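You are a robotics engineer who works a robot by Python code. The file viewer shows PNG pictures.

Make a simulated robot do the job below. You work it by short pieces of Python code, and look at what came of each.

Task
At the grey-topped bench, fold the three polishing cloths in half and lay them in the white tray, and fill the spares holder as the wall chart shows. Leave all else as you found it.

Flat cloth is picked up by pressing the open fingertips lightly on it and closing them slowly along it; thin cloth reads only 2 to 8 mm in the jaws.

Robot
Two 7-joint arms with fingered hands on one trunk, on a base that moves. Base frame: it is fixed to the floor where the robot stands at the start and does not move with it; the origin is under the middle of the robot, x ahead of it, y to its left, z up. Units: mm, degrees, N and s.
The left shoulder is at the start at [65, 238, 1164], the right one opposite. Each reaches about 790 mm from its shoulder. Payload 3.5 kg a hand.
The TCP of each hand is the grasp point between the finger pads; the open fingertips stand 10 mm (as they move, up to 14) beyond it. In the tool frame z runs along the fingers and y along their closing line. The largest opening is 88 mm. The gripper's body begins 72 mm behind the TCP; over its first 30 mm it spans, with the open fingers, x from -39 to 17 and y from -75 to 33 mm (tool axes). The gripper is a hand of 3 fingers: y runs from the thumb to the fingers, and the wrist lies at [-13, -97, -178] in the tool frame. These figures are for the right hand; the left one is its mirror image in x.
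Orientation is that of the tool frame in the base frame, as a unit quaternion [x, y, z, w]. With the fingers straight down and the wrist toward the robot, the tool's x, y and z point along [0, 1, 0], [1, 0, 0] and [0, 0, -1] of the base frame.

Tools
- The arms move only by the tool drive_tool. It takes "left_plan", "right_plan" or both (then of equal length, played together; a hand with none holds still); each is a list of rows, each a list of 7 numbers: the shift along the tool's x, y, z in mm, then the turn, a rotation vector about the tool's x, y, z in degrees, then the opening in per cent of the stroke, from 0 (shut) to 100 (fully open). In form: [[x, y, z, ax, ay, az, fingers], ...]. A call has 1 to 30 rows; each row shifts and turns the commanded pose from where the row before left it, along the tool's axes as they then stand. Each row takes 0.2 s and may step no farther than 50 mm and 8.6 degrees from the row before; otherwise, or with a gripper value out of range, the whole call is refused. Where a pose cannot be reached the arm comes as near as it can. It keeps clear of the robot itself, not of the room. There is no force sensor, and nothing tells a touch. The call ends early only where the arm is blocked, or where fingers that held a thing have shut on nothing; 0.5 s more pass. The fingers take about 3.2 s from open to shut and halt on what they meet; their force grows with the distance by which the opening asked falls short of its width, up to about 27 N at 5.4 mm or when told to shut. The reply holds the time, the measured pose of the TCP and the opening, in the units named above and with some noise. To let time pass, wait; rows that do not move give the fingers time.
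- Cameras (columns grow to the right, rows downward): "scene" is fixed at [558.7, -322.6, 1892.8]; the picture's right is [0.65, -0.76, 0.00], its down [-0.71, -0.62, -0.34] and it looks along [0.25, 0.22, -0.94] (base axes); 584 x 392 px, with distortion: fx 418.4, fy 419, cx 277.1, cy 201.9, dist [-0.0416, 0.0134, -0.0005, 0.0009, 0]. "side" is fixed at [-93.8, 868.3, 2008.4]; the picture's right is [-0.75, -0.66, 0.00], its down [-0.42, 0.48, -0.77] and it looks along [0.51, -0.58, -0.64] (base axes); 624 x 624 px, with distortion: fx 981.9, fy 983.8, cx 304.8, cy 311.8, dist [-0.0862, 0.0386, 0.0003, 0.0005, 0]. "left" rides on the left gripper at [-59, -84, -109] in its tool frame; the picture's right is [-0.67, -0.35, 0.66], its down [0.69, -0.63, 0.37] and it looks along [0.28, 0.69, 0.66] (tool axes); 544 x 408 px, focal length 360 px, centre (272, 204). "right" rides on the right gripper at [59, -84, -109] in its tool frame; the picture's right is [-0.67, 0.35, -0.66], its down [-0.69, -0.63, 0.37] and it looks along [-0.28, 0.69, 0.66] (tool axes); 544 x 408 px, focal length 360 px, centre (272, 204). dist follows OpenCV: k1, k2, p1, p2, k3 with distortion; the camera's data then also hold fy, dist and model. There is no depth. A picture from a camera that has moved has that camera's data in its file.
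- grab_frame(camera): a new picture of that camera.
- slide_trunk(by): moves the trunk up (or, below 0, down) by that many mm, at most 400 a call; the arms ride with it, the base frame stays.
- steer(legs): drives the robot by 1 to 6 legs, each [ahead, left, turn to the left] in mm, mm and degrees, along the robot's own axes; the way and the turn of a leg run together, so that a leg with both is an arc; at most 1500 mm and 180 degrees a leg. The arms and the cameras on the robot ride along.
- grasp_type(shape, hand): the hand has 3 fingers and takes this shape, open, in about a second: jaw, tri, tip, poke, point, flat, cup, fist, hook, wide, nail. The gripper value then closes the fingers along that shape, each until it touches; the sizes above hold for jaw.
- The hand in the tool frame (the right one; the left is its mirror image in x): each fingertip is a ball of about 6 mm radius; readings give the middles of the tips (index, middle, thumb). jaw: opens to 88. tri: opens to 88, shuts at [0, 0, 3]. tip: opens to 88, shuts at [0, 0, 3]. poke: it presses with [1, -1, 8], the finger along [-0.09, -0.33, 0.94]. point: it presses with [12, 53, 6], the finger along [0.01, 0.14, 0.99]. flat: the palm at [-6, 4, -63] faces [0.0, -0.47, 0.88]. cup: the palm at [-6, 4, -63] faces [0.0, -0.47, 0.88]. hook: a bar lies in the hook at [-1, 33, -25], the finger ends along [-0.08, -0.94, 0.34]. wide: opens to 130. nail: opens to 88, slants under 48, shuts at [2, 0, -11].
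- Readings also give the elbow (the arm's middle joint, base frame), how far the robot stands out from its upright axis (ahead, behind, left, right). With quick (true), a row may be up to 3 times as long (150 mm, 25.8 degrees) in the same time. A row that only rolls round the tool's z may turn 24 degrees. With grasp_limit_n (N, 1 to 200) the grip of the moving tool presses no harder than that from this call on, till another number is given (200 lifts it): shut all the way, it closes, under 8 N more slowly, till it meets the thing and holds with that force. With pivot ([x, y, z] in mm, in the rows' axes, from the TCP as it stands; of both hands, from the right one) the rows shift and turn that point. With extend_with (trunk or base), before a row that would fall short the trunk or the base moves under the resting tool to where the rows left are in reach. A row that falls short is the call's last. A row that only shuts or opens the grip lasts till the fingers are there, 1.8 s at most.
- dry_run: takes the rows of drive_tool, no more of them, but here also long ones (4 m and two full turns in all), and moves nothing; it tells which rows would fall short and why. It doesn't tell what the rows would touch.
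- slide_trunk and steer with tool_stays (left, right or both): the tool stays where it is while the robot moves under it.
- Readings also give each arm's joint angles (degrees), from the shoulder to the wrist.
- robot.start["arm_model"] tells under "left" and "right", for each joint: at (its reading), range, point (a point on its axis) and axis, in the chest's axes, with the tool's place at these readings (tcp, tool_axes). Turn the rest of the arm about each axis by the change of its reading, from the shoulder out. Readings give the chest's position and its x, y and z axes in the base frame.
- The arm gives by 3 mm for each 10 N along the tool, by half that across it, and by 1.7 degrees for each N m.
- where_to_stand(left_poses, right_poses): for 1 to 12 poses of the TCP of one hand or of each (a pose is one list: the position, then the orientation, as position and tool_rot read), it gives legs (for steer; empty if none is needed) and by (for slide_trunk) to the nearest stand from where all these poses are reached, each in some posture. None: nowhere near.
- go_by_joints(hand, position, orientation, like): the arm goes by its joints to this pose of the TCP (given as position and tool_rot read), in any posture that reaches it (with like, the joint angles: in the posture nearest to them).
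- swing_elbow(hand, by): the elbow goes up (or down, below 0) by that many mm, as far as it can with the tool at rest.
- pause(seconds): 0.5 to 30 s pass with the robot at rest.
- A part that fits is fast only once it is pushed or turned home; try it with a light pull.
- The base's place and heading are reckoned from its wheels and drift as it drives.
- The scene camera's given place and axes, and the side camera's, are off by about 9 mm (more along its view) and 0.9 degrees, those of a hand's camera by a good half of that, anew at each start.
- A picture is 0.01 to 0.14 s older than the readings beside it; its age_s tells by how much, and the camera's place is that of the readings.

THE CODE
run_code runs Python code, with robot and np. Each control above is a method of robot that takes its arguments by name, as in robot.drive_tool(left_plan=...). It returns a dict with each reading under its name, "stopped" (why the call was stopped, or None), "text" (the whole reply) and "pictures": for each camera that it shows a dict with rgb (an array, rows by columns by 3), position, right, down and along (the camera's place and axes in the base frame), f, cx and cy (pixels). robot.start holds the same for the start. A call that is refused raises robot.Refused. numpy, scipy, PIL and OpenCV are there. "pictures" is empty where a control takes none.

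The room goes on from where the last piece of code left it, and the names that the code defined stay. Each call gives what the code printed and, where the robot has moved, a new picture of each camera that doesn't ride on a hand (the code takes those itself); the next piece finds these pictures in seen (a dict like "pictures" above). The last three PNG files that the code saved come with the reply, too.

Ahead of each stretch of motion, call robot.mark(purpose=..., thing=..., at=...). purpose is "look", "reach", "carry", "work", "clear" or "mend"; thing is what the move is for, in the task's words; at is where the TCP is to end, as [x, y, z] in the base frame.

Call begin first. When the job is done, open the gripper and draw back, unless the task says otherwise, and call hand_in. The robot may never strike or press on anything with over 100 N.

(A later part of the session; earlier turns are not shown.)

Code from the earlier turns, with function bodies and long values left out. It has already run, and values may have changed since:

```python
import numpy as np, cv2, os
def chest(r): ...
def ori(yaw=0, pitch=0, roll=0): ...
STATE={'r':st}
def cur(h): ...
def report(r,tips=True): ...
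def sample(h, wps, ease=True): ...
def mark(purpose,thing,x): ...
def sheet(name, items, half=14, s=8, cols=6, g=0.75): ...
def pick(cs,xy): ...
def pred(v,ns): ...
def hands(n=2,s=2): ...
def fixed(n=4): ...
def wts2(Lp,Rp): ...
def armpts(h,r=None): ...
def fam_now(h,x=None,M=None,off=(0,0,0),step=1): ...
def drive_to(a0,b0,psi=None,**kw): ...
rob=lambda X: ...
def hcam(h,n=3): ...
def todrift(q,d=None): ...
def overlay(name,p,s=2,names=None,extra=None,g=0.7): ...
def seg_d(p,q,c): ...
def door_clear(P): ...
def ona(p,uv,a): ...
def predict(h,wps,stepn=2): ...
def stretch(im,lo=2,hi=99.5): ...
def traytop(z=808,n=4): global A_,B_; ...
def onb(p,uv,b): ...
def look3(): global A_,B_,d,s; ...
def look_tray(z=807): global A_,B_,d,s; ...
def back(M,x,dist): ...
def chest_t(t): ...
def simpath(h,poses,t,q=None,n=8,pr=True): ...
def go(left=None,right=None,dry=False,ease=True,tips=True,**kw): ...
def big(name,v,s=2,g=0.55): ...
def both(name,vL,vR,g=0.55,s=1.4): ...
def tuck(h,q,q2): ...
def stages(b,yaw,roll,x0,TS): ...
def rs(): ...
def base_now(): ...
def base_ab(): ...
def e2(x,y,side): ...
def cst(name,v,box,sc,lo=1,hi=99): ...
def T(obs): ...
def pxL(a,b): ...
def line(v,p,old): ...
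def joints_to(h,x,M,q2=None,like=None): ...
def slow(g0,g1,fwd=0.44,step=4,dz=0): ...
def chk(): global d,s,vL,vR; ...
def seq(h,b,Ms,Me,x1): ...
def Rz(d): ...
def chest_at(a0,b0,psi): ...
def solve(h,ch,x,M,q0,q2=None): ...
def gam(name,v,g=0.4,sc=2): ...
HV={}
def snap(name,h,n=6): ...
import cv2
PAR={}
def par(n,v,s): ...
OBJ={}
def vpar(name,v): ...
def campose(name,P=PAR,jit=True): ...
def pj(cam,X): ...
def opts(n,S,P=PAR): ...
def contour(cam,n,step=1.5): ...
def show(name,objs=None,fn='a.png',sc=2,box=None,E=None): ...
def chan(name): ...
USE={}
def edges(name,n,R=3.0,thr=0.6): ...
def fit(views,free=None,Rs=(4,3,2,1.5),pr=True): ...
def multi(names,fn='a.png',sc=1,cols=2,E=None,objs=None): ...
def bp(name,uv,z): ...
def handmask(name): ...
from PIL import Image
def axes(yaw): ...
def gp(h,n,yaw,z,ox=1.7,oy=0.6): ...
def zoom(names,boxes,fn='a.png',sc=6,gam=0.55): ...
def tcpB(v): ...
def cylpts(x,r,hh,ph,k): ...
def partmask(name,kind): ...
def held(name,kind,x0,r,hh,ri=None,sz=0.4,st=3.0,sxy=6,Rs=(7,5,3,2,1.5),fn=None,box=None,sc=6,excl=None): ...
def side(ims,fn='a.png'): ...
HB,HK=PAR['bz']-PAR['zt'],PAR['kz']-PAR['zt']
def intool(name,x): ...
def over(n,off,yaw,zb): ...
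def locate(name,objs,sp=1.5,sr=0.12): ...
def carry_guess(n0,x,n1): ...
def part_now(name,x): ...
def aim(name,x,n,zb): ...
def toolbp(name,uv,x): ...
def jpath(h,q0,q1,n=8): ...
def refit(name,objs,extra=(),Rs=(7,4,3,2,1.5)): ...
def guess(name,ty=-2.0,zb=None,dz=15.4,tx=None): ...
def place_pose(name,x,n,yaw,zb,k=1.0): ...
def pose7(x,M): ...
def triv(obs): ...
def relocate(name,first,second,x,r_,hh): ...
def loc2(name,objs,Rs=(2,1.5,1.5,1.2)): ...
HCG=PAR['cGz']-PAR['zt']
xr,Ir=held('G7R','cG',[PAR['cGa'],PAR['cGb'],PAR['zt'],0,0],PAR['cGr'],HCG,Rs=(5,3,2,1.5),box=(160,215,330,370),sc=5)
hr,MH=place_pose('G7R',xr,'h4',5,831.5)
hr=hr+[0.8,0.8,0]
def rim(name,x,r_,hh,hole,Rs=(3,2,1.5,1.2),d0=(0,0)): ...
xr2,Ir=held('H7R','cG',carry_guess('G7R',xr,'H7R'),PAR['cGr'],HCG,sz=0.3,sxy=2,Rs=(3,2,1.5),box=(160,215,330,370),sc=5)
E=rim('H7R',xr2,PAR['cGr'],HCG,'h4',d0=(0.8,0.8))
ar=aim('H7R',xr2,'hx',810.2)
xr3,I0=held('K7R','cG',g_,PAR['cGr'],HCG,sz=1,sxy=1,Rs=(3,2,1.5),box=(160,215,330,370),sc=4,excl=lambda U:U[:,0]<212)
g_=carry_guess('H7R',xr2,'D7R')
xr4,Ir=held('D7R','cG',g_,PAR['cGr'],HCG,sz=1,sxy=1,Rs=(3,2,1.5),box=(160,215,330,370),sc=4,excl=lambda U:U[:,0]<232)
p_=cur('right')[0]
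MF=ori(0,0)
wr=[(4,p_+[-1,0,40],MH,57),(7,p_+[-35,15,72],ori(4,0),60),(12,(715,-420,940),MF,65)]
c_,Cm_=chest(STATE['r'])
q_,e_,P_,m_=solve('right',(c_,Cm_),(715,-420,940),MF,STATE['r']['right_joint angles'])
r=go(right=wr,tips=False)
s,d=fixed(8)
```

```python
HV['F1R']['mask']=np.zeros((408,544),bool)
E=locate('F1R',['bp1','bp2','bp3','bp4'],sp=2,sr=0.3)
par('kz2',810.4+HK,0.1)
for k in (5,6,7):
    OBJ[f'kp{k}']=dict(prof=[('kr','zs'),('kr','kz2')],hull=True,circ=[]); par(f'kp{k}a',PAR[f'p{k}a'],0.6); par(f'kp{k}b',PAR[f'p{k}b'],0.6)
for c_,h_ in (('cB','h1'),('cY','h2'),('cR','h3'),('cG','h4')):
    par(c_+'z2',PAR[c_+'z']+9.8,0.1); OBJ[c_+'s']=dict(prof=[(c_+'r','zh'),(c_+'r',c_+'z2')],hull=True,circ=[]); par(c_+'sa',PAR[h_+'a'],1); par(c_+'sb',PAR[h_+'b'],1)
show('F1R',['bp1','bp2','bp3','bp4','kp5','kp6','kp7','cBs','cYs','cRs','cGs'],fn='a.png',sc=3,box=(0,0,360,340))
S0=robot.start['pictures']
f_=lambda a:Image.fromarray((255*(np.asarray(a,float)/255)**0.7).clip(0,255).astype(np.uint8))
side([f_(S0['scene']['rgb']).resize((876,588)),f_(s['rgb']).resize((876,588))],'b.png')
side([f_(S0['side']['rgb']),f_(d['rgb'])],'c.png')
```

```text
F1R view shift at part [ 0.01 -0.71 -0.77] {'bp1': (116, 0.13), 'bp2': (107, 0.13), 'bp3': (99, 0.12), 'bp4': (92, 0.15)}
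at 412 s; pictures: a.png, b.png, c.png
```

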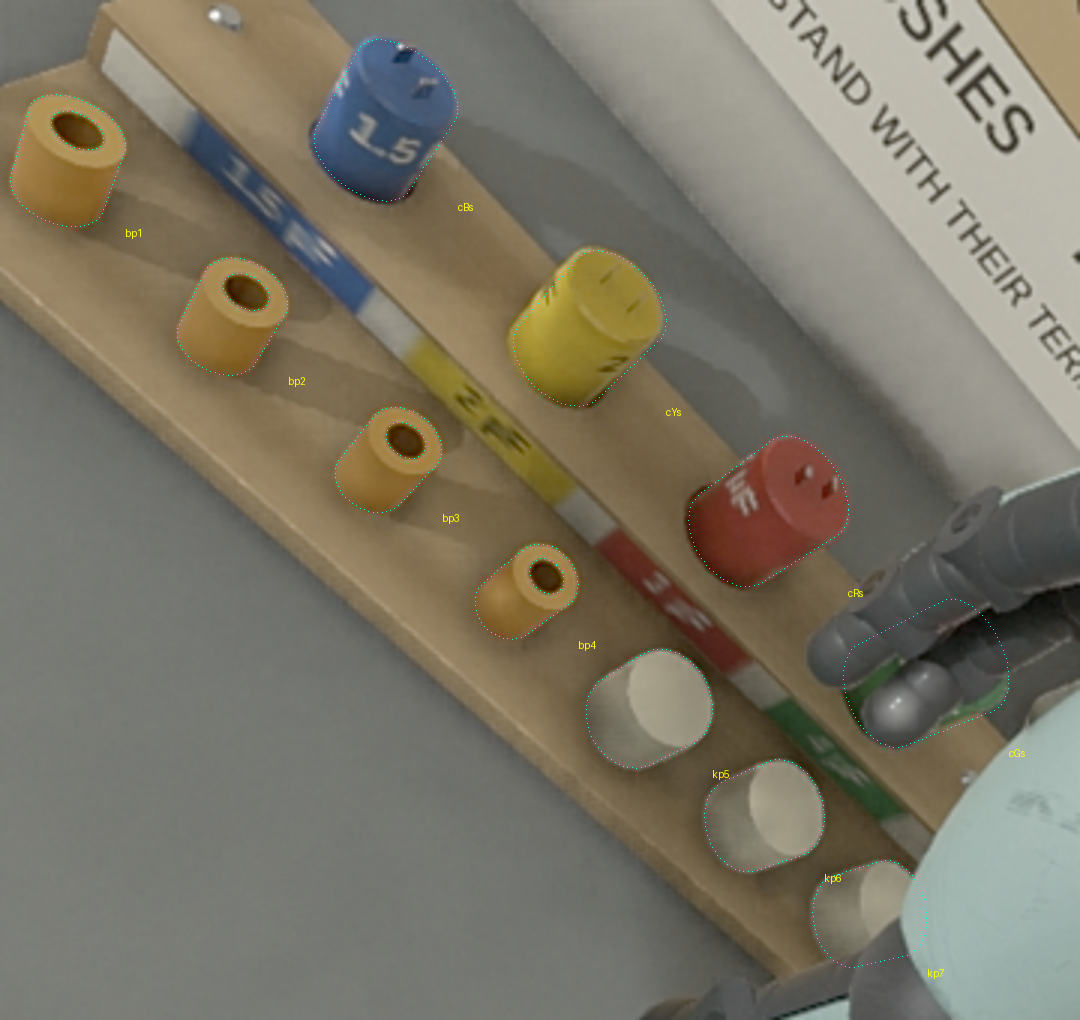

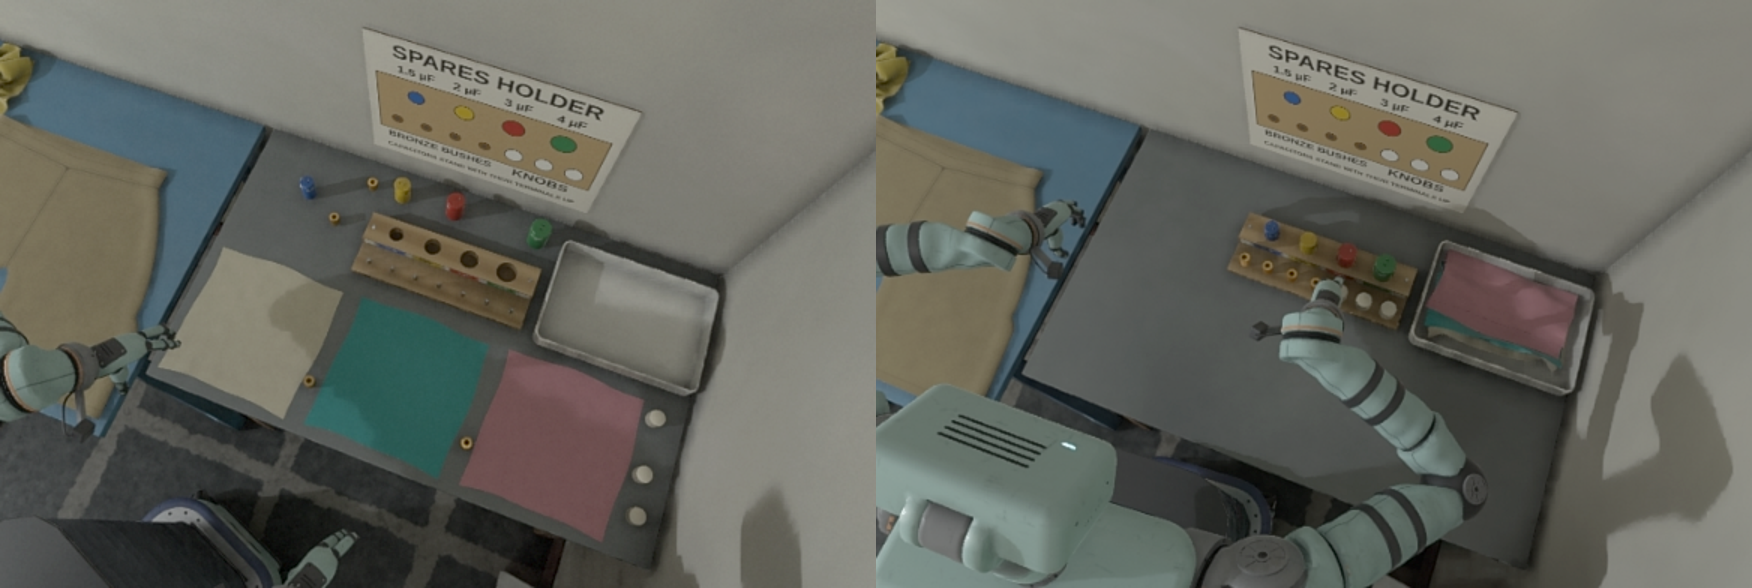

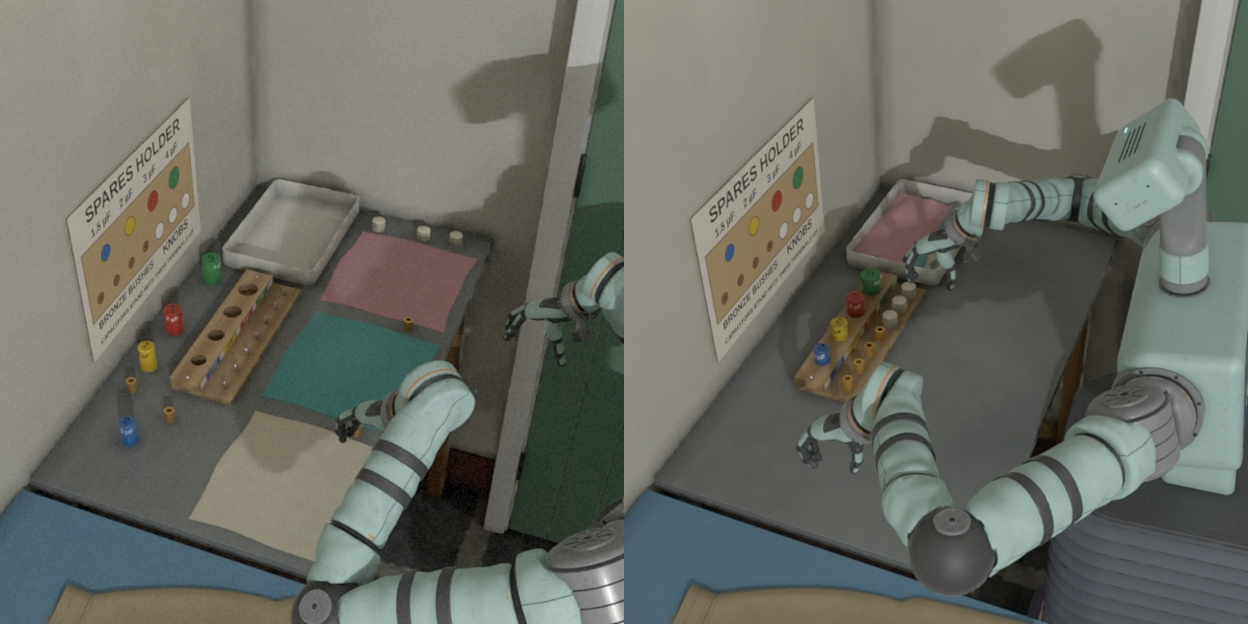

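Request:
hand_in()

```text
Handed in.
```

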